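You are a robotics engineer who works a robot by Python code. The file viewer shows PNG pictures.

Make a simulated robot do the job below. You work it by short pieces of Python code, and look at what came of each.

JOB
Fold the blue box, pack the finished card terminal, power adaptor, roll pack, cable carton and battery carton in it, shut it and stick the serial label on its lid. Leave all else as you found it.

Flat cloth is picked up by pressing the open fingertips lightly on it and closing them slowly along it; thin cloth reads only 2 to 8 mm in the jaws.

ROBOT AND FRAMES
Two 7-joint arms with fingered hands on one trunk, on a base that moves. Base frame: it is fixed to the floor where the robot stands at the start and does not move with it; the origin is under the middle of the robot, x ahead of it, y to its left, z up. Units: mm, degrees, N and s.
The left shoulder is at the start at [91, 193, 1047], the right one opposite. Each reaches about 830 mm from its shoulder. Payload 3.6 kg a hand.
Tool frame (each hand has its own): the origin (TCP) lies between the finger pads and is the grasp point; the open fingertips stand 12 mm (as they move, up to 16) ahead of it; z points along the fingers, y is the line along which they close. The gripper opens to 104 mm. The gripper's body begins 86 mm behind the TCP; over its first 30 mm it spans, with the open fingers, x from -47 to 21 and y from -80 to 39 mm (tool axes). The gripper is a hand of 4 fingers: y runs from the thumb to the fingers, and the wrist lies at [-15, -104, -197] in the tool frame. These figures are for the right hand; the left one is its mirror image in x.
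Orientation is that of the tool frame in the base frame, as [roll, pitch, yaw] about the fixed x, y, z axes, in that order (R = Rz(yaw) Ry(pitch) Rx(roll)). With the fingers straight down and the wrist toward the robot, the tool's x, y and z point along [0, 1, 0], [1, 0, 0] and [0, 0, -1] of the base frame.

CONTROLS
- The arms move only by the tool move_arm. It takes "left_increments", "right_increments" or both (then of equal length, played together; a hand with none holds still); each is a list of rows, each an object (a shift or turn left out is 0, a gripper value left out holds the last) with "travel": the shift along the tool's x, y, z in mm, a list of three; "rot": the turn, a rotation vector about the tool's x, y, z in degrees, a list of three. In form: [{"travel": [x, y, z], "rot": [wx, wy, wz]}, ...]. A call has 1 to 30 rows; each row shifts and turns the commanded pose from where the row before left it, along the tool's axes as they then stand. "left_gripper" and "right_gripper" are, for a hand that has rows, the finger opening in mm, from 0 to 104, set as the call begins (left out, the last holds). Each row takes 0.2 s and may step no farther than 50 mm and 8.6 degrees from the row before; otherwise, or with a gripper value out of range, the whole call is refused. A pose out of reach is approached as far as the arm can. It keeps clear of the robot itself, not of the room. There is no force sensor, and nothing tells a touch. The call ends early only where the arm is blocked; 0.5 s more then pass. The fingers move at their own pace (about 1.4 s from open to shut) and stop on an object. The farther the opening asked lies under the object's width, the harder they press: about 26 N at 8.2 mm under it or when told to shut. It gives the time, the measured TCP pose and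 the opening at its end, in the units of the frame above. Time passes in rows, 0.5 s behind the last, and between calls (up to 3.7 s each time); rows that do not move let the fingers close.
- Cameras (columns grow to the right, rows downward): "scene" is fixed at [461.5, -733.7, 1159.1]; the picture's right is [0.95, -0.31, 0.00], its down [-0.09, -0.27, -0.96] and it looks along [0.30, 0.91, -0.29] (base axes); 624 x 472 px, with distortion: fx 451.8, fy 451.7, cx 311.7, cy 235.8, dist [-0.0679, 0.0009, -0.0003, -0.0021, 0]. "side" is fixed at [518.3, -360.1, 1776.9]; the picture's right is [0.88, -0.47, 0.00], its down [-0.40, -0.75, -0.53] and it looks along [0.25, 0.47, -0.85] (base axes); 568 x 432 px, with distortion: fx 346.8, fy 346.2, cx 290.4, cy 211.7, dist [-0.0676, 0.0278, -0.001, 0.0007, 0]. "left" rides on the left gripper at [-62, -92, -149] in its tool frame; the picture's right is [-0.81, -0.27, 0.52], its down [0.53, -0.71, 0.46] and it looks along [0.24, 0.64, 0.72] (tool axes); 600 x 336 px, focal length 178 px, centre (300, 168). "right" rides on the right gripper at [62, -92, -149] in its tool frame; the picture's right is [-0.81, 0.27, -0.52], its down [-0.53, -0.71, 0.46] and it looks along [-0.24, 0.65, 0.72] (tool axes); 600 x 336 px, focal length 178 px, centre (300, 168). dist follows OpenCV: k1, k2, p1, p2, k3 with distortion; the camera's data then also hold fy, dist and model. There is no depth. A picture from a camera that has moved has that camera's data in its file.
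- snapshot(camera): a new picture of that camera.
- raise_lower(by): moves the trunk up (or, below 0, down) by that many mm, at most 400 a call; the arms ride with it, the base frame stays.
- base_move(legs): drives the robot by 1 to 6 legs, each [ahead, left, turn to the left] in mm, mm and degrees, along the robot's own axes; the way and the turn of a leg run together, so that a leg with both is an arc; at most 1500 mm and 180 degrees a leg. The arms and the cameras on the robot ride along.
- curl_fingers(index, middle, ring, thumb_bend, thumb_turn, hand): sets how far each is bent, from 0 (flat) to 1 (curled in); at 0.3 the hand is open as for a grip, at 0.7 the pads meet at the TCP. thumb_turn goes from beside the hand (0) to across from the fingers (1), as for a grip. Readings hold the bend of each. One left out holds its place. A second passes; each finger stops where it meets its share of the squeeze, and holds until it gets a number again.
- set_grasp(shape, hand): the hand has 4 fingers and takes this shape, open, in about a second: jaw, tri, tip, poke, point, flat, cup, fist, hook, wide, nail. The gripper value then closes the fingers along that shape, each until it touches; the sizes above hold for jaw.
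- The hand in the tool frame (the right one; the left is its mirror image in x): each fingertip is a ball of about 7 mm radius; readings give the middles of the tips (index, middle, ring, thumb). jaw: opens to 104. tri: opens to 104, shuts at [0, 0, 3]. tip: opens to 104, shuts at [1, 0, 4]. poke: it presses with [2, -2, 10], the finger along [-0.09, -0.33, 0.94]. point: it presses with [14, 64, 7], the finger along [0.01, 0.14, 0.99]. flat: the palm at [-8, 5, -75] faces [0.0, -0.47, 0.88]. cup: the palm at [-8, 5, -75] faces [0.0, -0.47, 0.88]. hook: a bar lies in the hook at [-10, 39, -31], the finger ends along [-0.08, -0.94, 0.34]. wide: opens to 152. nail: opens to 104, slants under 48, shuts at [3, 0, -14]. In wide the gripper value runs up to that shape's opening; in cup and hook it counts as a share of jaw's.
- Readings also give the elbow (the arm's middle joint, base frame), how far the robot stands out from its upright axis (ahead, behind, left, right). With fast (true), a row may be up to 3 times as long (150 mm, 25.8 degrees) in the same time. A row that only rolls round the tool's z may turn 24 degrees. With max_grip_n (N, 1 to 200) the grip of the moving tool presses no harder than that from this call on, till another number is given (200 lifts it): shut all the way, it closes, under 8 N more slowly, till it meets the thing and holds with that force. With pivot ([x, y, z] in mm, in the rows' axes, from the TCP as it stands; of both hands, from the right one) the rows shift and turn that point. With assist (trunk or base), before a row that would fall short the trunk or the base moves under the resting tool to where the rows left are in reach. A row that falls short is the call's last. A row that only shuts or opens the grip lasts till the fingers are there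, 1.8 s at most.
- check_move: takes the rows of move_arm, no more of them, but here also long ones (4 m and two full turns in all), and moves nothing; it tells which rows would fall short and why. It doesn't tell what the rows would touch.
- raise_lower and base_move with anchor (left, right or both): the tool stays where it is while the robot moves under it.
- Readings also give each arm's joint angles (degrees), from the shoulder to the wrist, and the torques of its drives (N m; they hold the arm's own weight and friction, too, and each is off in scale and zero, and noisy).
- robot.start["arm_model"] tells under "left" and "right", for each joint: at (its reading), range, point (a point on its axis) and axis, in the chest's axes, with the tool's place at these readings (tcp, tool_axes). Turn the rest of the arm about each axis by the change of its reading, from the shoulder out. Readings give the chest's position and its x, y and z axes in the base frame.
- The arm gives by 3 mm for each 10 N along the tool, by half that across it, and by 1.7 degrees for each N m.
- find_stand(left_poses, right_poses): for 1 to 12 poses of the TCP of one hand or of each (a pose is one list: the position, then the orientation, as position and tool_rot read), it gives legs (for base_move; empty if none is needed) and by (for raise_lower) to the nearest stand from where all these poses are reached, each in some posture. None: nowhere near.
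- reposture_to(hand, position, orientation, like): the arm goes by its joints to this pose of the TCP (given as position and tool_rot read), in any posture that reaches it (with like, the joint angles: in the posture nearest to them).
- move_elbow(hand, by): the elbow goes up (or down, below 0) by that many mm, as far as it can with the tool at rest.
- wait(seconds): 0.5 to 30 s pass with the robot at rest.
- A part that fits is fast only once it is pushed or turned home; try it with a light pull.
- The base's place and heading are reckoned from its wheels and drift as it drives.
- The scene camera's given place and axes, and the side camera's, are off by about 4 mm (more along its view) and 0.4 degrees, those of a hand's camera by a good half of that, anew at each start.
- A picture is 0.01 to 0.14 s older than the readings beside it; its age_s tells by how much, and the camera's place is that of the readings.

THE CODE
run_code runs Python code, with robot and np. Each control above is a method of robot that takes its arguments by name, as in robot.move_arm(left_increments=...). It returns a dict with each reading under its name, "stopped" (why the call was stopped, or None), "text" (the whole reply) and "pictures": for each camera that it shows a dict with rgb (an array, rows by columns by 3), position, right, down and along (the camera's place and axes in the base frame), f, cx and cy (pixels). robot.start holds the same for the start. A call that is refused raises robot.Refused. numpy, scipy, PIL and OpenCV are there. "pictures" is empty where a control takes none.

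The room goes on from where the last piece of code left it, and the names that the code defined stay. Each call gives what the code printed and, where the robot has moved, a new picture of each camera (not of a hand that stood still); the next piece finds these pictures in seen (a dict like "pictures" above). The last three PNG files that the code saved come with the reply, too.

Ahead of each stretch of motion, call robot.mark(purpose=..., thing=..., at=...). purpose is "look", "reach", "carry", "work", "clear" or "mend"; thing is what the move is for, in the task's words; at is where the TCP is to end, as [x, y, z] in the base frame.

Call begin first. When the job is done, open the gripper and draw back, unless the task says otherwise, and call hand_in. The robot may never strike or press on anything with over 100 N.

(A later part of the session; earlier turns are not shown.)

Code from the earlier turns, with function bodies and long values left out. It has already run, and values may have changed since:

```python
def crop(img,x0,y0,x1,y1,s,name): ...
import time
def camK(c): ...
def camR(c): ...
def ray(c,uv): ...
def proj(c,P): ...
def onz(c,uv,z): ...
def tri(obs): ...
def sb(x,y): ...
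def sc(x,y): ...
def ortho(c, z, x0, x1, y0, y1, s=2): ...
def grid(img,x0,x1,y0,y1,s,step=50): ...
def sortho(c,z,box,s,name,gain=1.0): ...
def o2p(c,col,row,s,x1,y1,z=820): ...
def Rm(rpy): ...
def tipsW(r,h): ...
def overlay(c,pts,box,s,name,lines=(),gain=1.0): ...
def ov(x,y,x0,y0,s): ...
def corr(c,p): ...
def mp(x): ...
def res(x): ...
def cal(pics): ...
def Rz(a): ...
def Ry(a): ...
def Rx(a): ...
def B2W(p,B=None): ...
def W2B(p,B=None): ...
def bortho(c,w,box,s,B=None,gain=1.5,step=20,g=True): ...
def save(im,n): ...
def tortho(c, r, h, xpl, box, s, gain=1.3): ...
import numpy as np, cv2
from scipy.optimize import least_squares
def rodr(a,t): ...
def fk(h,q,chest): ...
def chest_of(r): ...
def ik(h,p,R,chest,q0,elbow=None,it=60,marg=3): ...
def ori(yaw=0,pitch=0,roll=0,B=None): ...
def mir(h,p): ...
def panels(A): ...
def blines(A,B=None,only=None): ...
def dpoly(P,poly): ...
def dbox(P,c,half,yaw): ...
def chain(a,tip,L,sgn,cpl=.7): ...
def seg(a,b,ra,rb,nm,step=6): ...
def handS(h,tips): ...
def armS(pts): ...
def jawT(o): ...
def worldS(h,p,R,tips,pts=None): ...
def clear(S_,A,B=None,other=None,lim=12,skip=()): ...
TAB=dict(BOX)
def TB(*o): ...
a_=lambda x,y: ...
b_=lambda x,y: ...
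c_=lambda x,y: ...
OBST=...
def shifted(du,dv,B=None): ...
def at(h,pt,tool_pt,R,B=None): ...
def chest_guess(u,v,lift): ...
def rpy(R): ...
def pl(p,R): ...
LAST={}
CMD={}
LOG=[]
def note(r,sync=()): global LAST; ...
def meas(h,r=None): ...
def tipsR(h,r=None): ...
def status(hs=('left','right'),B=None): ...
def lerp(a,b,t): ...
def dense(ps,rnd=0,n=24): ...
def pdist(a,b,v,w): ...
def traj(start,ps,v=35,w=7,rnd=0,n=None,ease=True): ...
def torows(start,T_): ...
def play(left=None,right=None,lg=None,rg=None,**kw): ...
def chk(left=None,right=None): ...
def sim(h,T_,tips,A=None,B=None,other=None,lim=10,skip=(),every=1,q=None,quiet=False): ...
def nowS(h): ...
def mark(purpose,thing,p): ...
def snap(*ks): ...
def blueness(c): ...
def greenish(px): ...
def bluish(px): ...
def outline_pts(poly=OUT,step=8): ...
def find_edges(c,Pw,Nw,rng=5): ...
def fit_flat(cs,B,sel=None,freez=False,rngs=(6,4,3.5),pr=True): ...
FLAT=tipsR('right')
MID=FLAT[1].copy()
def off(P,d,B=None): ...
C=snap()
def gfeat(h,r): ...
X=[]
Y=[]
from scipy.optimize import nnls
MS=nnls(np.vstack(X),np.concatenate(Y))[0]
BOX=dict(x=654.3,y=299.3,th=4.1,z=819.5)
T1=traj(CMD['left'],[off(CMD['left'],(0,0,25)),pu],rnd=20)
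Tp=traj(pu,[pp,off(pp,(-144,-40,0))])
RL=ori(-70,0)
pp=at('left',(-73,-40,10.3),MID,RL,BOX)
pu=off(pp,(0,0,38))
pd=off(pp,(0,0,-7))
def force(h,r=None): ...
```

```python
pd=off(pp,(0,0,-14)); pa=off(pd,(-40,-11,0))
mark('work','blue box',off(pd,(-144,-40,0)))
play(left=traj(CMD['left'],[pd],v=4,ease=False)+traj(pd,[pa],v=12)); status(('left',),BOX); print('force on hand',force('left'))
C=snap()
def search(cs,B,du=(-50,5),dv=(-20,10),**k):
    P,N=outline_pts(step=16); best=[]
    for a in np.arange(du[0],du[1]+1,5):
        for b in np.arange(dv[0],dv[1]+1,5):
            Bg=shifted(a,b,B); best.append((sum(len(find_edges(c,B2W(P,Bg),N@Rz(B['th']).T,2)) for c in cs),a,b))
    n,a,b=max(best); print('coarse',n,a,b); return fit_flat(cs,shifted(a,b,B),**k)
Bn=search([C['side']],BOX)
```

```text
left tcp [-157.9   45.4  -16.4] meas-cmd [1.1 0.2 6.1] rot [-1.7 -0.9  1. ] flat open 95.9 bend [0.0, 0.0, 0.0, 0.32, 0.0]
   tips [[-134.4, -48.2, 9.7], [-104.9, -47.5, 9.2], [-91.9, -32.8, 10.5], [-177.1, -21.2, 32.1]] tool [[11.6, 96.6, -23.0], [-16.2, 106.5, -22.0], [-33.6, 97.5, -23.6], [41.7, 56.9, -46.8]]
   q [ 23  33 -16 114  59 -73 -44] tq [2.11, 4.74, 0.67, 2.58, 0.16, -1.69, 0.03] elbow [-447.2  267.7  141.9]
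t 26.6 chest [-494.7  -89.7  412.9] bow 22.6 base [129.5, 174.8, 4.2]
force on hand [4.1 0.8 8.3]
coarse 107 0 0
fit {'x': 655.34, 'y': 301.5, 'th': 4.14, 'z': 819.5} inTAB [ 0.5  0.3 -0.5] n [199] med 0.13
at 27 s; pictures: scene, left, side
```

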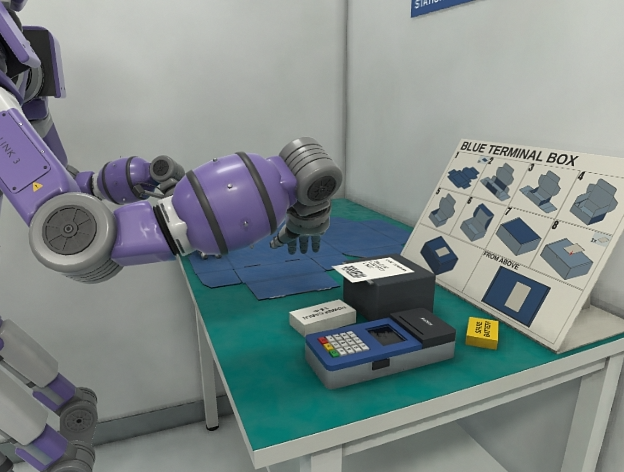

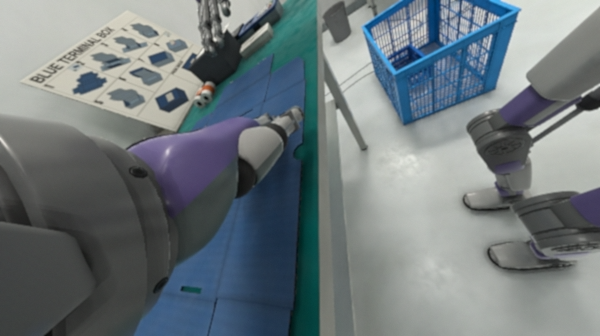

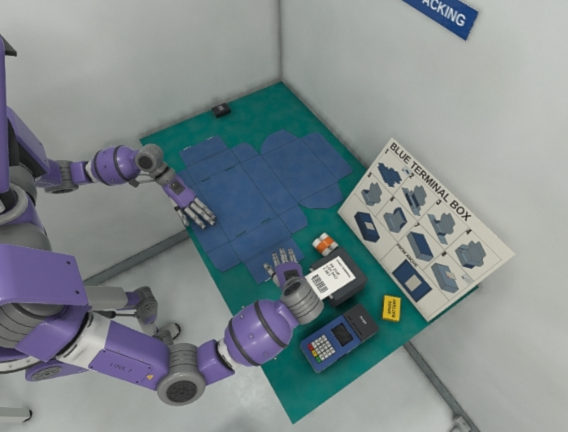

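```python
save(np.hstack([bortho(C[k],21.5,(-150,120,-520,-330),3.5,TAB,gain=1.1) for k in('side','scene')]),'a.png')
BOX=dict(x=654.3,y=299.5,th=4.1,z=818.5)
OBST['table']=((132,-102,-21.5),(316,548,20),0)
OBST['cable']=((-15,-429,11),(47.5,25,11.5),7.6)
pl_=at('left',(99,250,7.3),MID,ori(-10,-25),BOX); pr_=at('right',(99,-248,7.3),MID,ori(10,-25),BOX)
TL_=traj(CMD['left'],[off(CMD['left'],(0,0,45)),off(pl_,(0,0,50)),off(pl_,(0,0,6))],rnd=25)
TR_=traj(CMD['right'],[off(pr_,(0,0,45)),off(pr_,(0,0,6))],rnd=25,n=len(TL_))
sim('left',TL_,FLAT,{},BOX,every=3); sim('right',TR_,FLAT,{},BOX,every=3,lim=25)
chk(left=TL_+[off(pl_,(-150,0,0))],right=TR_+[off(pr_,(-150,0,0))])
```

```text
0 e0 [ 23  27 -11 116  55 -83 -45] front/middle3:3 table/middle3:6
3 e0 [ 31  29  -6 115  53 -92 -31] 
6 e0 [ 41  31  -5 105  47 -97 -19] 
9 e0 [  54   32   -7   89   40 -101  -10] 
12 e0 [ 58  31 -10  75  35 -95  -9] table/middle3:6
0 e0 [ 49  33  -4  84  67 -93 -60] 
3 e0 [ 51  30  -9  90  55 -93 -37] 
6 e0 [ 54  26 -14  93  44 -96 -15] 
9 e0 [  59   21  -20   91   33 -102    4] 
12 e0 [  59   17  -23   85   27 -100   11] table/middle3:6 innerR/middle3:11 sideR/index3:17 rolls/ring3:17 eBR/index3:18
left check: every row is in reach
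left fingertips at the last pose, as now bent (base frame): [[574.0, 524.0, 835.0], [586.0, 551.0, 829.0], [581.0, 569.0, 834.0], [546.0, 498.0, 872.0]]
right check: every row is in reach
right fingertips at the last pose, as now bent (base frame): [[607.0, 67.0, 834.0], [621.0, 48.0, 826.0], [622.0, 25.0, 834.0], [577.0, 90.0, 872.0]]
at 27 s; pictures: scene, side, a.png
```

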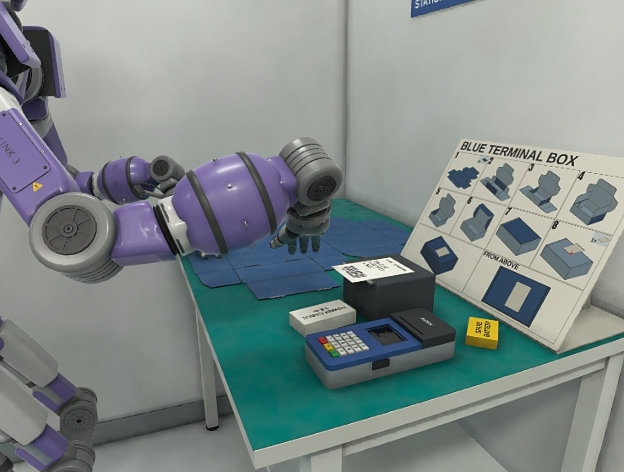

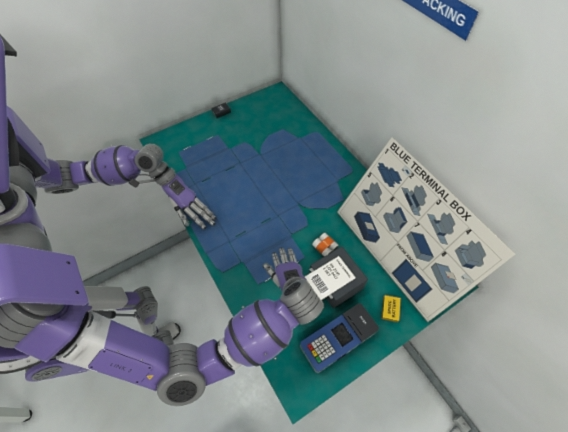

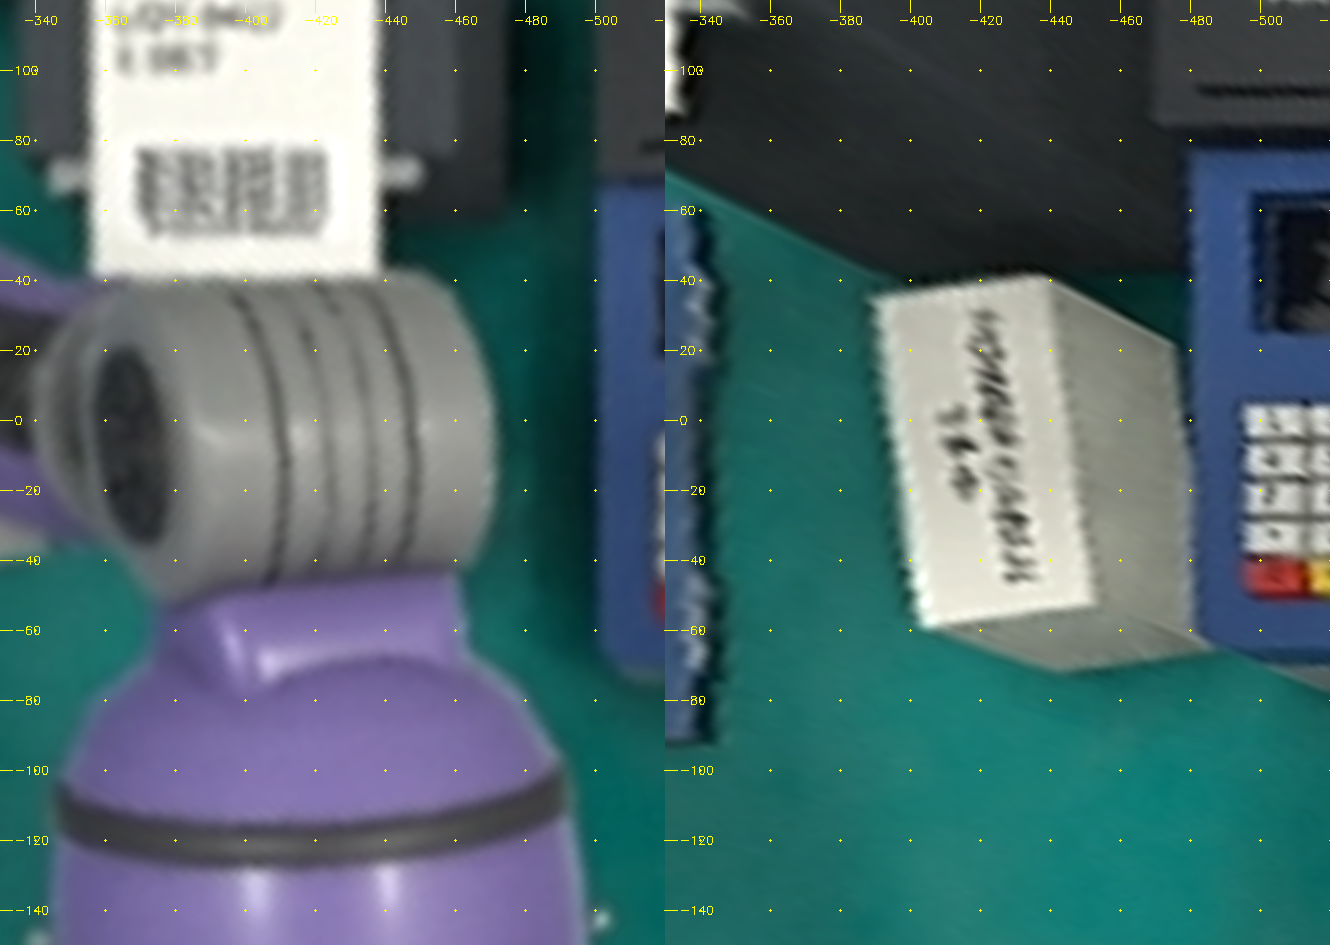

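```python
OBST['cable']=((-9,-421,11),(47.5,25,11.5),7.6)
mark('reach','blue box',pl_)
a,b=off(pl_,(0,0,-3)),off(pr_,(0,0,-3))
play(left=TL_+traj(TL_[-1],[a],v=4,ease=False),right=TR_+traj(TR_[-1],[b],v=4,ease=False)); status(B=BOX)
mark('work','blue box',off(a,(-155,0,0)))
play(left=traj(a,[off(a,(-50,0,0))],v=10),right=traj(b,[off(b,(-50,0,0))],v=10)); status(B=BOX); print(force('left'),force('right'))
C=snap(); Bn=search([C['side']],BOX,dv=(-5,5))
```

```text
left tcp [ -7.6 258.8  32.5] meas-cmd [-2.3  0.9  0.4] rot [-0.1 -0.4 -0. ] flat open 0.0 bend [0.0, 0.0, 0.0, 0.32, 0.0]
   tips [[86.3, 230.5, 13.2], [98.5, 251.7, 5.7], [94.7, 273.4, 13.9], [55.3, 205.4, 51.4]] tool [[11.6, 96.6, -23.0], [-11.4, 107.3, -19.6], [-32.1, 97.0, -24.0], [41.7, 56.9, -46.8]]
   q [ 58  35 -16  74  40 -91  -6] tq [12.79, 5.21, 4.41, 3.99, 0.35, 0.61, 0.32] elbow [-304.2  275.4  206.4]
right tcp [  -5.3 -256.5   33.4] meas-cmd [ 0.1 -0.5  1.3] rot [ 0.1 -0.5  0.3] flat open 0.0 bend [0.0, 0.0, 0.0, 0.32, 0.0]
   tips [[85.6, -228.6, 14.9], [99.2, -247.9, 7.9], [98.3, -270.8, 14.4], [57.2, -203.6, 52.5]] tool [[11.2, 93.6, -22.3], [-10.2, 105.5, -20.1], [-32.6, 98.3, -23.9], [40.9, 56.6, -46.8]]
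   q [ 58  16 -21  84  24 -99   9] tq [12.02, 1.83, 3.2, 3.49, -0.25, 0.22, 0.05] elbow [-280.9 -358.4  172.2]
t 30.3 chest [-495.9  -91.2  413.9] bow 22.6 base [129.4, 174.8, 4.2]
left tcp [-54.5 258.2  34. ] meas-cmd [0.8 0.2 1.9] rot [-0.1 -0.6 -0.1] flat open 0.0 bend [0.0, 0.0, 0.0, 0.32, 0.0]
   tips [[39.4, 229.6, 15.0], [49.0, 251.3, 7.2], [47.9, 272.5, 15.8], [8.3, 204.6, 53.1]] tool [[11.6, 96.6, -23.0], [-11.4, 104.9, -18.2], [-32.1, 97.0, -24.0], [41.7, 56.9, -46.8]]
   q [ 47  40 -11  89  43 -94  -2] tq [9.11, 7.79, 4.81, 2.86, 0.34, -0.62, 0.29] elbow [-350.   296.8  194.9]
right tcp [ -54.1 -256.    31. ] meas-cmd [ 1.2 -0.1 -1.1] rot [ 0.  -0.7  0.2] flat open 0.0 bend [0.0, 0.0, 0.0, 0.32, 0.0]
   tips [[36.9, -228.3, 12.8], [52.5, -247.9, 6.4], [49.5, -270.5, 12.4], [8.3, -203.2, 50.3]] tool [[11.2, 93.6, -22.3], [-10.9, 107.1, -21.3], [-32.6, 98.3, -23.9], [40.9, 56.6, -46.8]]
   q [  49   18  -20   98   25 -104   13] tq [9.23, 1.61, 2.82, 2.54, 0.06, -0.47, -0.08] elbow [-317.7 -371.5  152.4]
t 32.2 chest [-495.9  -90.3  412.6] bow 22.6 base [129.5, 174.8, 4.2]
[ 2.6 -0.7  1.1] [0.4 0.4 5.2]
coarse 76 -35 5
fit {'x': 616.97, 'y': 299.31, 'th': 4.62, 'z': 818.5} inTAB [-38.    0.8  -1.5] n [155] med 0.23
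at 32 s; pictures: scene, right, left, side
```

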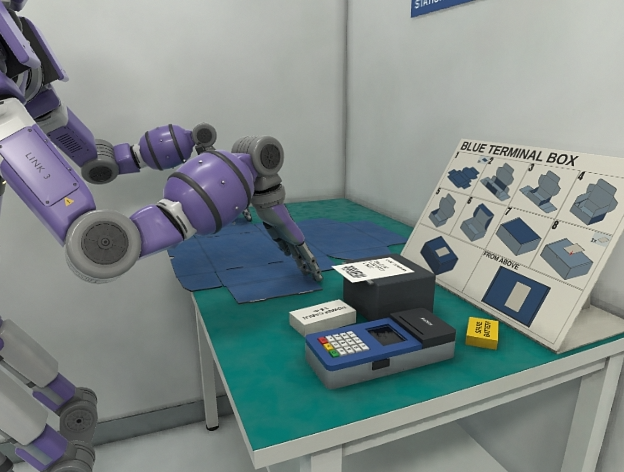

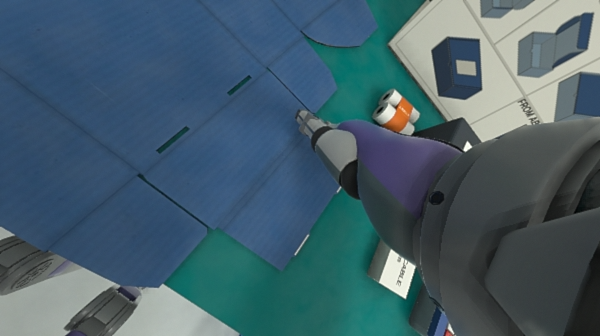

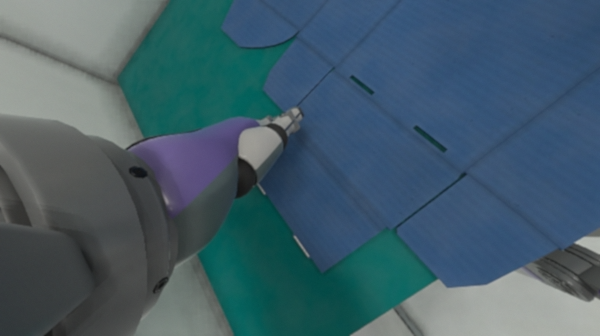

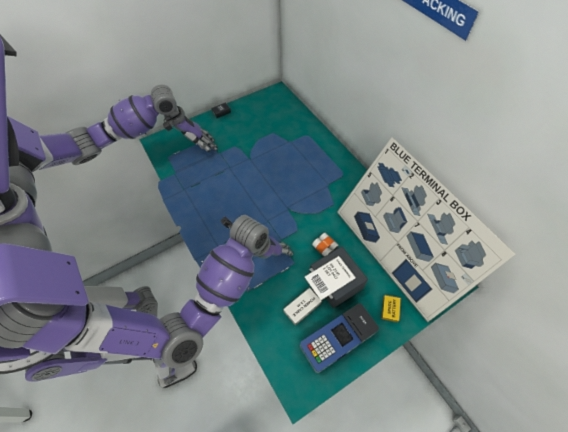

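```python
a2,b2=off(CMD['left'],(-108,0,0)),off(CMD['right'],(-111,0,0))
n=len(traj(CMD['right'],[b2],v=16))
play(left=traj(CMD['left'],[a2],n=n),right=traj(CMD['right'],[b2],n=n)); status(B=TAB)
C=snap()
for k in('side','left','right'):
    Bn=fit_flat([C[k]],shifted(-148,0,BOX),sel=lambda P:P[:,0]>-30,rngs=(7,5,3.5),freez=k!='side')
crop(C['scene']['rgb'],100,190,380,330,5,'a.png')
```

```text
left tcp [-163.7  256.1   33. ] meas-cmd [ 0.3 -0.2  2.4] rot [-0.  -0.6 -0.1] flat open 0.0 bend [0.0, 0.0, 0.0, 0.32, 0.0]
   tips [[-69.8, 227.6, 14.0], [-55.5, 247.2, 9.0], [-61.3, 270.5, 14.8], [-101.0, 202.5, 52.0]] tool [[11.6, 96.6, -23.0], [-10.2, 108.4, -22.8], [-32.1, 97.0, -24.0], [41.7, 56.9, -46.8]]
   q [ 21  46   3 114  47 -95   5] tq [5.68, 7.91, 4.61, 2.53, 0.4, -0.31, 0.24] elbow [-449.4  323.7  188.8]
right tcp [-165.5 -257.8   30.4] meas-cmd [ 1.6 -0.2 -0.2] rot [-0.1 -0.8  0.3] flat open 0.0 bend [0.0, 0.0, 0.0, 0.32, 0.0]
   tips [[-74.5, -230.0, 12.3], [-60.7, -248.7, 4.8], [-61.8, -272.2, 12.0], [-103.1, -204.9, 49.7]] tool [[11.2, 93.6, -22.3], [-9.7, 106.0, -19.5], [-32.6, 98.3, -23.9], [40.9, 56.6, -46.8]]
   q [  32   23  -18  124   24 -110   19] tq [5.48, 2.61, 2.36, 2.25, 0.26, -0.7, -0.1] elbow [-404.9 -397.5  125.6]
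t 34.7 chest [-496.   -90.3  412.8] bow 22.6 base [129.5, 174.8, 4.2]
fit {'x': 538.04, 'y': 303.33, 'th': -2.57, 'z': 818.5} inTAB [-116.4   10.5   -1.5] n [138] med 0.16
fit {'x': 508.32, 'y': 293.81, 'th': 2.27, 'z': 822.15} inTAB [-146.7    3.1    2.2] n [2] med 0.01
fit {'x': 535.63, 'y': 301.14, 'th': -2.8, 'z': 820.82} inTAB [-119.     8.5    0.8] n [44] med 0.13
at 35 s; pictures: scene, right, left, side, a.png
```

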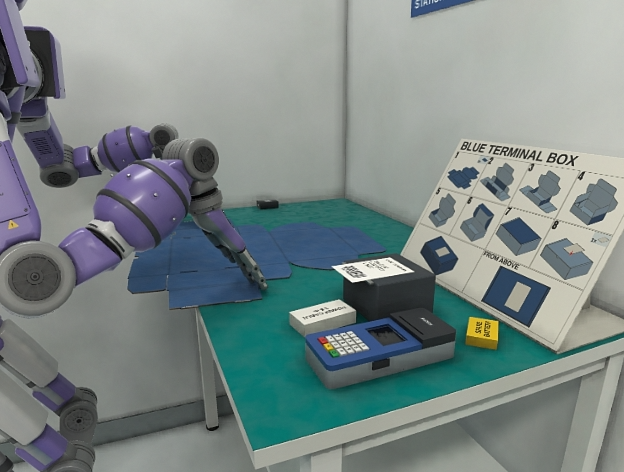

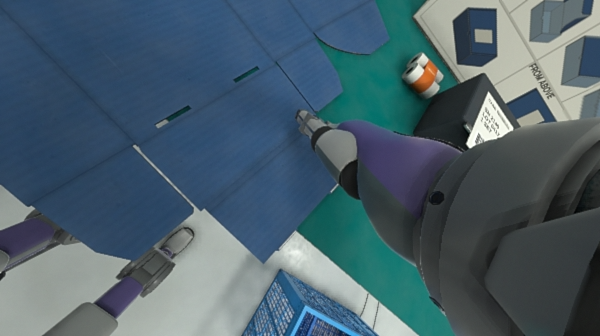

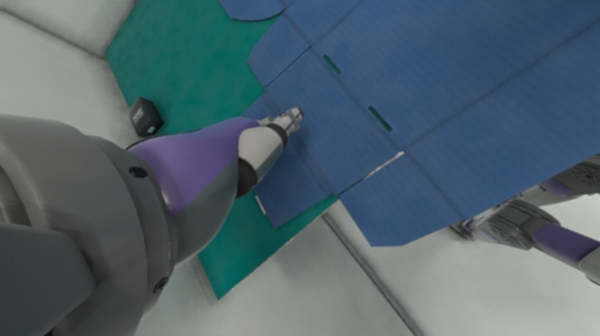

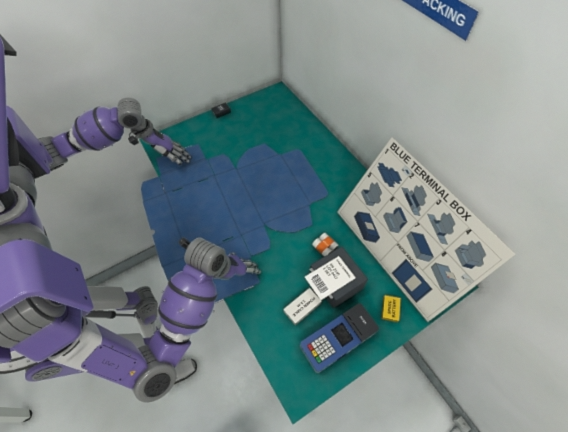

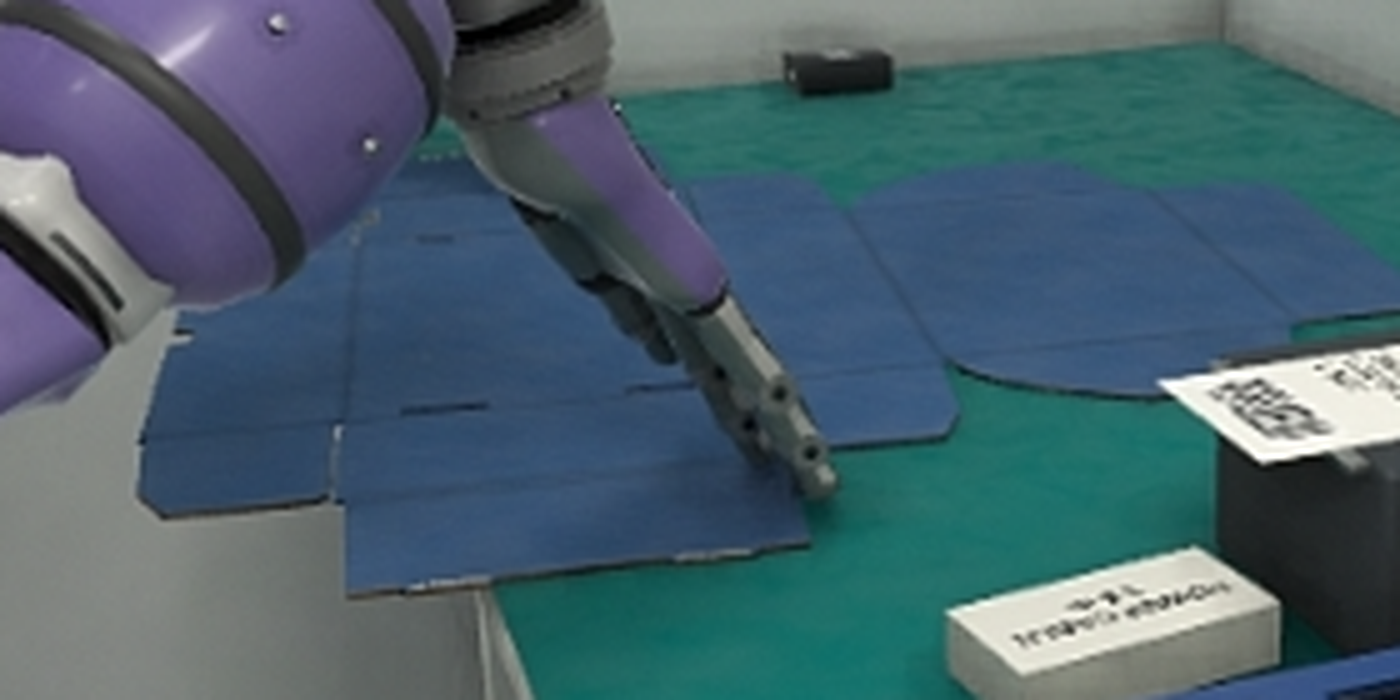

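```python
pl2=at('left',(10,248,5.3),MID,ori(-10,-33),TAB)
mark('mend','blue box',off(pl2,(-72,0,-4)))
T=traj(CMD['left'],[off(CMD['left'],(0,0,22)),off(pl2,(0,0,22)),off(pl2,(0,0,5))],rnd=15,v=25)
a=off(pl2,(0,0,-4.5)); T+=traj(T[-1],[a],v=4,ease=False); T+=traj(a,[off(a,(-72,0,0))],v=9)
chk(left=T)
play(left=T); status(B=TAB)
C=snap()
for k in('side','left','right'):
    try: Bn=fit_flat([C[k]],shifted(-148,0,BOX),sel=lambda P:P[:,0]>-30,rngs=(7,5,3.5),freez=k!='side')
    except Exception as e: print(e)
```

```text
left check: every row is in reach
left fingertips at the last pose, as now bent (base frame): [[565.0, 523.0, 831.0], [577.0, 544.0, 822.0], [571.0, 567.0, 830.0], [542.0, 497.0, 871.0]]
left tcp [-161.5  256.    44.4] meas-cmd [-0.   0.9  1.6] rot [-0.2 -1.2 -0.1] flat open 0.0 bend [0.0, 0.0, 0.0, 0.32, 0.0]
   tips [[-70.8, 228.1, 13.0], [-60.4, 249.3, 5.3], [-62.3, 270.9, 13.7], [-96.9, 202.1, 54.2]] tool [[11.6, 96.6, -23.0], [-11.1, 106.2, -19.8], [-32.1, 97.0, -24.0], [41.7, 56.9, -46.8]]
   q [  31   49   -6  109   51 -100    8] tq [5.91, 8.05, 4.38, 2.23, 0.59, -0.84, 0.26] elbow [-416.9  339.8  206.6]
right tcp [-165.3 -256.8   30.4] meas-cmd [ 1.7  0.7 -0.2] rot [-0.1 -0.8  0.4] flat open 0.0 bend [0.0, 0.0, 0.0, 0.32, 0.0]
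   tips [[-72.7, -229.0, 11.7], [-61.1, -249.6, 4.3], [-61.6, -271.0, 12.0], [-103.0, -203.8, 49.7]] tool [[10.7, 95.3, -22.4], [-11.6, 105.4, -18.7], [-32.6, 98.3, -23.9], [40.9, 56.6, -46.8]]
   q [  31   23  -18  124   25 -110   19] tq [4.6, 2.91, 2.51, 2.36, -0.15, -0.31, 0.02] elbow [-404.9 -397.5  125.6]
t 39.0 chest [-496.2  -90.3  412.8] bow 22.6 base [129.5, 174.8, 4.2]
fit {'x': 508.42, 'y': 292.83, 'th': 3.93, 'z': 818.5} inTAB [-146.7    2.1   -1.5] n [136] med 0.19
fit {'x': 507.04, 'y': 291.19, 'th': 3.98, 'z': 819.54} inTAB [-148.2    0.6   -0.5] n [37] med 0.10
fit {'x': 505.45, 'y': 289.13, 'th': 3.78, 'z': 822.0} inTAB [-149.9   -1.4    2. ] n [41] med 0.14
at 39 s; pictures: scene, left, side
```

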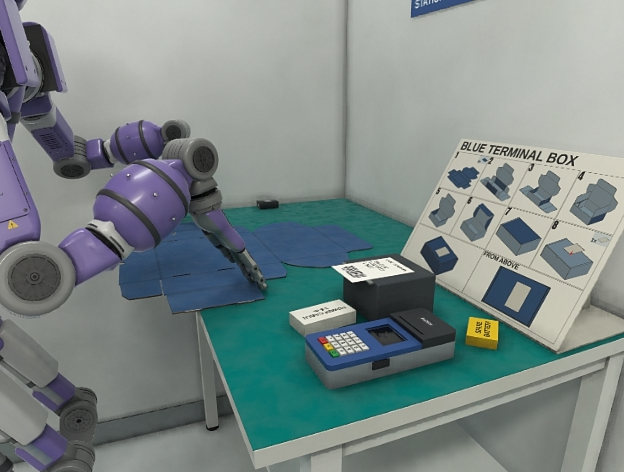

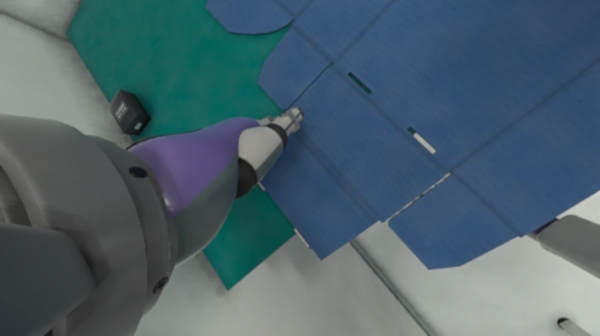

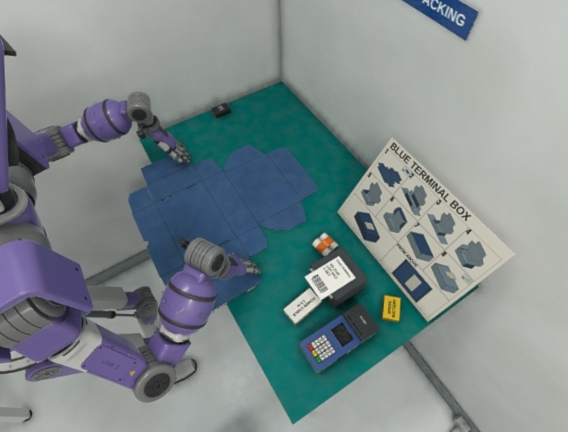

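```python
BOX=dict(x=507.0,y=291.0,th=3.95,z=818.2)
def seesaw(th): 
    t=np.radians(th); return (-37-39*np.cos(t)-10.3*np.sin(t),0,-39*np.sin(t)+10.3*np.cos(t))
RL=ori(-70,-25,10)
print((np.array([mir('left',f) for f in FLAT])-mir('left',MID))@RL.T@Rz(BOX['th']))
ps=[at('left',seesaw(t),MID,RL) for t in(0,5,10,15,20)]
pw=at('right',(165,-235,60),MID,ori(75,0))
TL_=traj(CMD['left'],[off(CMD['left'],(4,0,40)),off(ps[0],(0,0,45)),off(ps[0],(0,0,5))],rnd=25)
TR_=traj(CMD['right'],[off(CMD['right'],(4,0,45)),pw],rnd=25,n=len(TL_))
T2=traj(TL_[-1],[off(p,(0,0,-3*min(1,i))) for i,p in enumerate(ps)],v=3,ease=False)
sim('left',TL_+T2,FLAT,{},every=4); sim('right',TR_,FLAT,dict(tip=20,edge=-37),every=3,lim=20)
chk(left=TL_+T2,right=TR_); print(len(TL_),len(T2))
```

```text
[[-24.6   1.5   4.6]
 [  0.    0.    0. ]
 [ 17.7  11.7  11.7]
 [-66.2  11.   36.7]]
0 e0 [  33   40    2  109   43 -112    2] innerL/middle3:10
4 e0 [  27   42   -3  130   48 -112   -4] 
8 e19 [  26   40  -16  141   46 -111  -14] 
12 e20 [  15   29  -17  141   30 -108  -32] base/middle3:2 front/middle3:6
16 e15 [  12   29  -17  141   27 -105  -33] base/middle3:-9 front/index3:-4
19 e11 [  10   29  -17  141   26 -103  -34] base/middle3:-8 front/index3:-5
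0 e0 [  35   26  -20  124   29 -112   24] innerR/middle2:-8 sideR/index3:9 table/middle3:14 eBR/index3:14
3 e0 [  38   26  -12  119   38 -106    2] eBR/index3:6
6 e0 [ 40  29  -8 107  50 -96 -24] eBR/index3:4
9 e0 [ 47  30  -8  89  62 -92 -53] eBR/index3:14
11 e0 [ 52  30  -9  79  67 -92 -67] 
left check: left hand would fall short: row 9, 10 (row 9: joint 4 at its end (1 is at the shoulder); short by 17.0 mm and 5.0 degrees; the last pose is in reach with the trunk moved by 50.0 mm; with assist the robot looks for a place from which the rows are in reach)
left fingertips at the last pose, as now bent (base frame): [[403.0, 283.0, 817.0], [428.0, 286.0, 813.0], [443.0, 300.0, 824.0], [361.0, 292.0, 849.0]]
right check: every row is in reach
right fingertips at the last pose, as now bent (base frame): [[665.0, 61.0, 881.0], [689.0, 68.0, 878.0], [709.0, 56.0, 883.0], [628.0, 30.0, 906.0]]
12 8
at 39 s; pictures: scene, side
```

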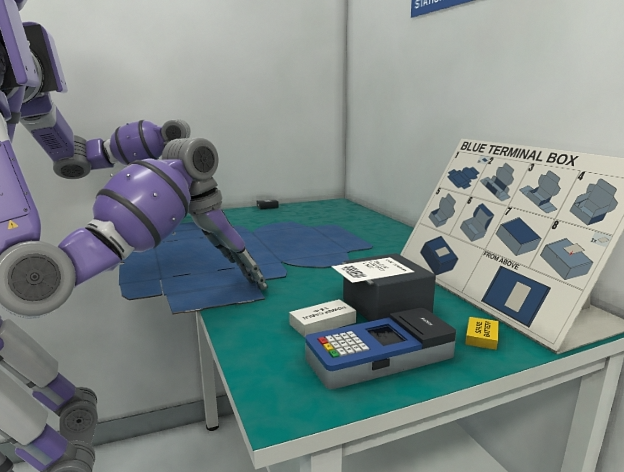

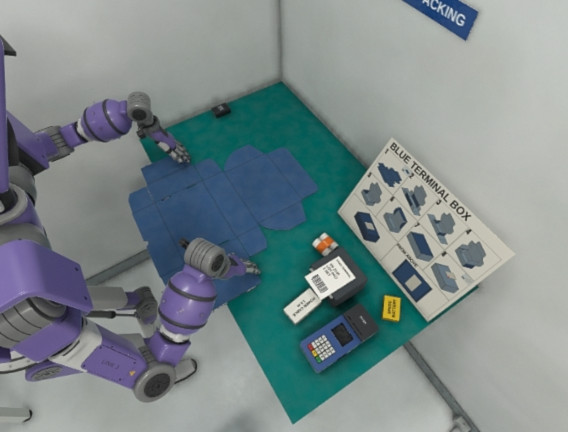

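```python
RL=ori(-85,-14,7)
print((np.array([mir('left',f) for f in FLAT])-mir('left',MID))@RL.T@Rz(BOX['th']))
ps=[at('left',np.array(seesaw(t))+[0,15,0],MID,RL) for t in(0,5,10,15,20)]
TL_=traj(CMD['left'],[off(CMD['left'],(4,0,35)),off(ps[0],(0,0,35)),off(ps[0],(0,0,5))],rnd=25)
TR_=traj(CMD['right'],[off(CMD['right'],(4,0,45)),pw],rnd=25,n=len(TL_))
T2=traj(TL_[-1],[off(p,(0,0,-3*min(1,i))) for i,p in enumerate(ps)],v=3,ease=False)
sim('left',TL_+T2,FLAT,{},every=4)
r=robot.check_move(left_increments=torows(CMD['left'],TL_+T2)); print(r['text'])
if 'every row' in r['text']:
    mark('reach','blue box',ps[0]); play(left=TL_,right=TR_)
    mark('work','blue box',ps[-1]); play(left=T2); status()
    C=snap(); crop(C['scene']['rgb'],100,150,400,330,5,'a.png')
```

```text
[[-23.    9.3   3.8]
 [  0.    0.    0. ]
 [ 20.7   8.2   9.5]
 [-59.   36.3  32.6]]
0 e0 [  33   39    2  109   43 -112    2] innerL/middle3:10
4 e0 [  26   35    5  122   47 -112  -16] 
8 e0 [  18   30    7  132   49 -109  -37] 
12 e0 [   9   29    3  136   51 -101  -59] 
16 e0 [  7  29   2 134  49 -97 -62] base/middle3:-3 front/index3:1
20 e0 [  6  29   1 133  48 -95 -63] base/middle3:-8 front/index3:-7
21 e0 [  6  29   1 132  48 -95 -63] base/middle3:-8 front/index3:-6
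every row is in reach
left fingertips at the last pose, as now bent (base frame): [[403.0, 306.0, 817.0], [428.0, 301.0, 813.0], [446.0, 312.0, 822.0], [366.0, 333.0, 845.0]]
left tcp [-98.4 120.1   1.6] meas-cmd [-0.7 -1.1  2.1] rot [-0.8 -0.1 -0. ] flat open 0.0 bend [0.0, 0.0, 0.0, 0.32, 0.0]
   tips [[-101.1, 20.1, 0.5], [-77.6, 13.2, -1.1], [-58.0, 23.3, 6.7], [-137.7, 50.2, 28.8]] tool [[11.6, 96.6, -23.0], [-10.9, 106.3, -20.8], [-32.1, 97.0, -24.0], [41.7, 56.9, -46.8]]
   q [ 10  56 -16 132  57 -71 -46] tq [3.72, 6.91, 4.75, 3.03, 0.18, -0.23, 0.29] elbow [-487.6  354.1  221.4]
right tcp [ 128.2 -335.6   39.8] meas-cmd [ 0.6 -0.8 -1.4] rot [-0.2  0.1 -0. ] flat open 0.0 bend [0.0, 0.0, 0.0, 0.32, 0.0]
   tips [[142.6, -240.7, 61.9], [165.5, -235.5, 59.1], [185.2, -249.1, 63.4], [103.4, -270.2, 86.4]] tool [[10.7, 95.3, -22.4], [-10.0, 106.3, -19.7], [-32.6, 98.3, -23.9], [40.9, 56.6, -46.8]]
   q [ 54  38 -21  80  77 -84 -64] tq [11.57, 5.57, 5.15, 3.15, 0.52, 0.08, 0.03] elbow [-323.3 -468.3  206. ]
t 44.5 chest [-496.   -90.4  412.4] bow 22.6 base [129.5, 174.8, 4.2]
at 44 s; pictures: scene, right, left, side, a.png
```

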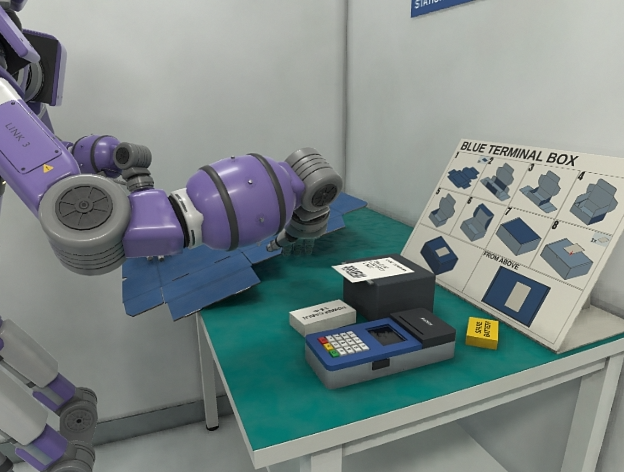

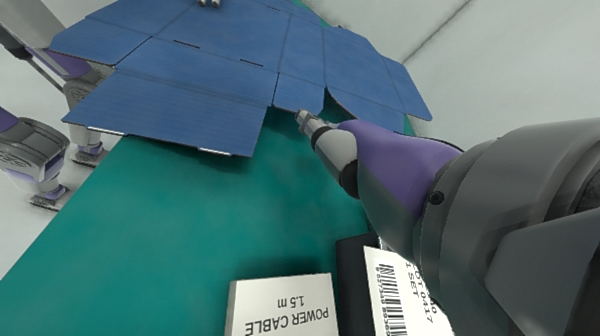

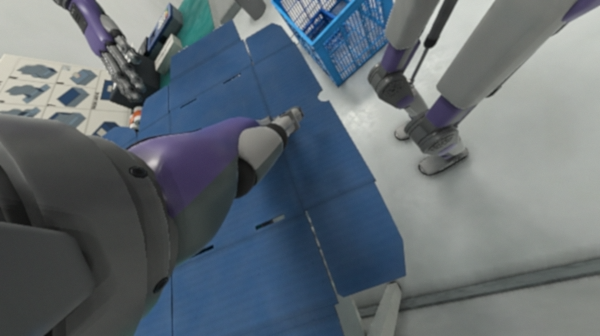

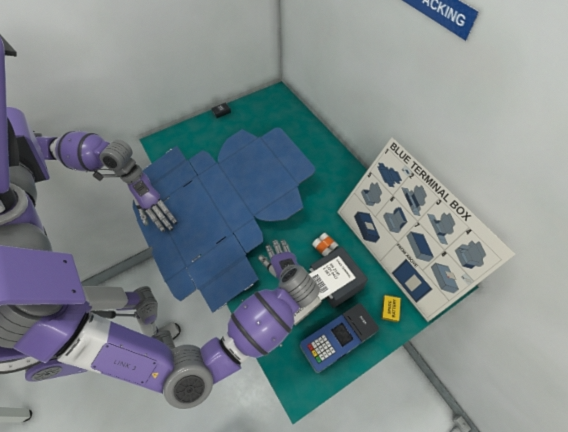

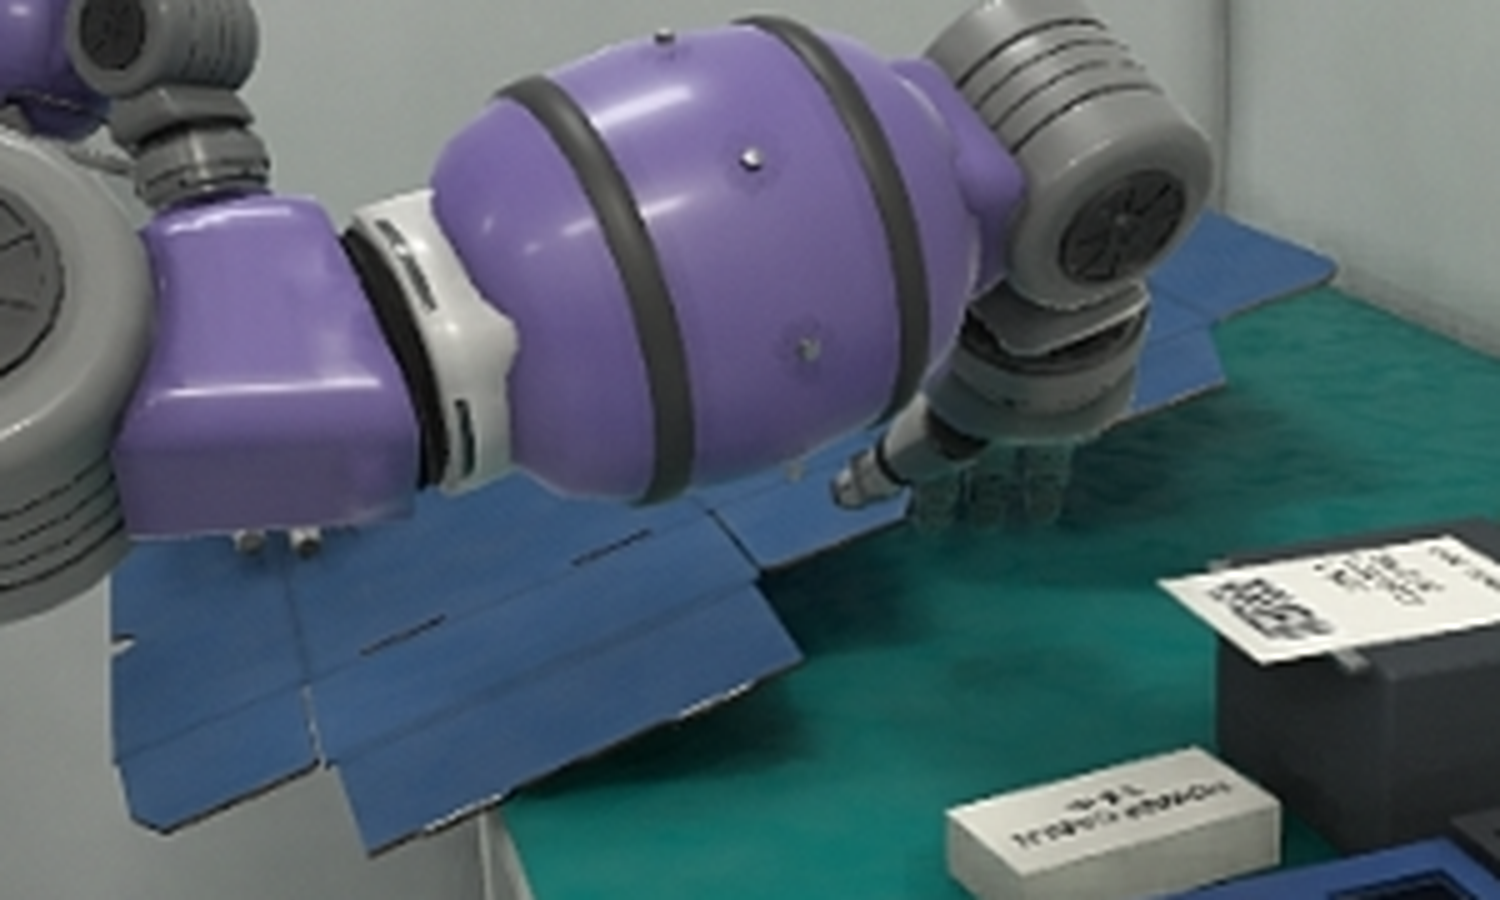

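```python
lib4=r'''
def boxy(px):
    px=np.asarray(px,float); return (px[...,2]>1.15*px[...,1])&(px[...,1]>1.15*px[...,0])&(px[...,2]>25)
def edge_samples(step=10):
    out=[]
    for k,pl in panels({}).items():
        for i in range(len(pl)):
            L=np.linalg.norm(pl[(i+1)%len(pl)]-pl[i])
            if L<22: continue
            for s in np.arange(6,L-5,step): out.append((k,i,(i+1)%len(pl),s/L))
    return out
ES=edge_samples()
def es_pts(A,B,idx=None):
    P=panels(A); E=ES if idx is None else [ES[i] for i in idx]
    a=np.array([P[k][i] for k,i,j,t in E]); b=np.array([P[k][j] for k,i,j,t in E]); t=np.array([e[3] for e in E])[:,None]
    return B2W(a+(b-a)*t,B),(b-a)@Rz(B['th']).T/np.linalg.norm(b-a,axis=1)[:,None]
def hits(o,Pw,A,B,marg=4):
    """is the sight line from o to each point cut by a panel"""
    o=W2B(o,B); P=W2B(Pw,B); d=P-o; L=np.linalg.norm(d,axis=1); d=d/L[:,None]; hid=np.zeros(len(P),bool)
    for k,pl in panels(A).items():
        n=np.cross(pl[1]-pl[0],pl[2]-pl[1]); n/=np.linalg.norm(n); den=d@n
        t=((pl[0]-o)@n)/np.where(np.abs(den)<1e-6,1e-6,den); X=o+d*t[:,None]; ins=(t>0)&(t<L-marg)
        for i in range(len(pl)): ins&=((X-pl[i])@np.cross(n,pl[(i+1)%len(pl)]-pl[i]))>=0
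        hid|=ins
    return hid
def robothide(o,Pw):
    hid=np.zeros(len(Pw),bool); d=Pw-o; L=np.linalg.norm(d,axis=1); d=d/L[:,None]
    for h in('left','right'):
        c,r,n=nowS(h); k=np.linalg.norm(c-o,axis=1)>r+12; c,r=c[k],r[k]
        t=d@(c-o).T; dist2=((c-o)**2).sum(1)[None]-t**2
        hid|=((dist2<(r[None]+3)**2)&(t>0)&(t<L[:,None]+5)).any(1)
    return hid
def match(c,A,B,rng):
    Pw,Tw=es_pts(A,B); o=np.array(c['position']); uv=proj(c,Pw); t=proj(c,Pw+Tw)-uv
    rgb=cv2.GaussianBlur(np.asarray(c['rgb'],np.float32),(0,0),.6); H,W=rgb.shape[:2]
    ok=~np.isnan(uv).any(1); ok&=(np.nan_to_num(uv[:,0])>rng+3)&(np.nan_to_num(uv[:,0])<W-rng-4)&(np.nan_to_num(uv[:,1])>rng+3)&(np.nan_to_num(uv[:,1])<H-rng-4)
    ok&=~hits(o,Pw,A,B)&~robothide(o,Pw)
    idx=np.where(ok)[0]
    if not len(idx): return idx,None,None
    n=np.c_[-t[idx,1],t[idx,0]]; n/=np.linalg.norm(n,axis=1)[:,None]
    # silhouette test
    def covered(px):
        v=ray(c,px); return hits(o,o+v*5000,A,B)
    c1,c2=covered(uv[idx]+2.5*n),covered(uv[idx]-2.5*n)
    s=np.arange(-rng-1,rng+1.1,.5); xy=(uv[idx][:,None]+s[None,:,None]*n[:,None]).astype(np.float32)
    px=cv2.remap(rgb,xy[...,0],xy[...,1],cv2.INTER_LINEAR); lp=np.log(px+8)
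    g=np.linalg.norm(lp[:,4:]-lp[:,:-4],axis=2); bx=boxy(px)
    A_,B_=bx[:,4:],bx[:,:-4]
    m=np.where((c1&~c2)[:,None],A_&~B_,np.where((~c1&c2)[:,None],~A_&B_,A_&B_&(g>.25)))
    g=g*m; j=g.argmax(1); good=g.max(1)>.12
    w=np.where(np.abs(np.arange(g.shape[1])[None]-j[:,None])<=2,g,0); sj=(w*s[2:-2]).sum(1)/np.maximum(w.sum(1),1e-9)
    return idx[good],(uv[idx]+sj[:,None]*n)[good],n[good]
def fit(C,A,B,free,ks=None,rngs=(8,5,3),pr=True):
    A=dict(A);B=dict(B); ks=ks or list(C)
    def app(x):
        a=dict(A);b=dict(B)
        for f,v in zip(free,x):
            if f in b: b[f]+=v
            else: a[f]=a.get(f,0)+v
        return a,b
    for rg in rngs:
        M=[(C[k],)+match(C[k],A,B,rg) for k in ks]; M=[m for m in M if len(m[1])]
        def f(x):
            a,b=app(x)
            return np.concatenate([np.nan_to_num(((proj(c,es_pts(a,b,i)[0])-uv)*n).sum(1)) for c,i,uv,n in M]+[x*.05])
        s=least_squares(f,np.zeros(len(free)),loss='cauchy',f_scale=max(.8,rg/4),diff_step=None,max_nfev=15); A,B=app(s.x)
    sd=np.sqrt(np.diag(np.linalg.inv(s.jac.T@s.jac)))
    if pr: print(' '.join(f"{f}={(B[f] if f in B else A[f]):.1f}({e:.1f})" for f,e in zip(free,sd)),'n',[len(m[1]) for m in M],'med %.2f'%np.median(np.abs(s.fun)))
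    return A,B
def vlines(c,A,B):
    out=[]; o=np.array(c['position'])
    for L in blines(A,B):
        LL=np.concatenate([np.linspace(L[i],L[i+1],12) for i in range(len(L)-1)]); v=~hits(o,LL,A,B)
        for i in range(len(LL)-1):
            if v[i] and v[i+1] and i%2==0: out.append(LL[i:i+2])
    return out
VIEW=dict(scene=(90,70,400,340),side=(100,70,370,330),left=(100,0,600,336),right=(0,0,500,336))
def show(C,A=None,B=None,ks=None,name='a.png',W=780,gain=1.4,pts=(),view=None):
    B=B or BOX; ims=[]
    for k in ks or list(C):
        bx=(view or {}).get(k,VIEW[k]); s=W/(bx[2]-bx[0])
        ims.append(overlay(C[k],pts,bx,s,None,vlines(C[k],A,B) if A is not None else(),gain))
    rows=[]
    for i in range(0,len(ims),2):
        pr=ims[i:i+2]; H=max(m.shape[0] for m in pr); row=np.zeros((H,W*min(2,len(ims)),3),np.uint8)
        for j,m in enumerate(pr): row[:m.shape[0],j*W:j*W+min(W,m.shape[1])]=m[:,:W]
        rows.append(row)
    save(np.vstack(rows),name)
'''
open('lib4.py','w').write(lib4); exec(lib4)
t0=time.time()
A,Bn=fit(C,dict(tip=15,edge=-37),BOX,['x','y','th','tip','back','lid','sideR','eBR','wingR'])
print(time.time()-t0)
show(C,A,Bn)
```

```text
x=503.9(0.2) y=291.7(0.4) th=4.3(0.1) tip=15.8(0.2) back=1.0(0.8) lid=-3.9(0.9) sideR=0.6(0.2) eBR=1.2(0.7) wingR=-0.1(0.9) n [107, 235, 133, 193] med 0.64
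0.8662934303283691
at 44 s; pictures: a.png
```

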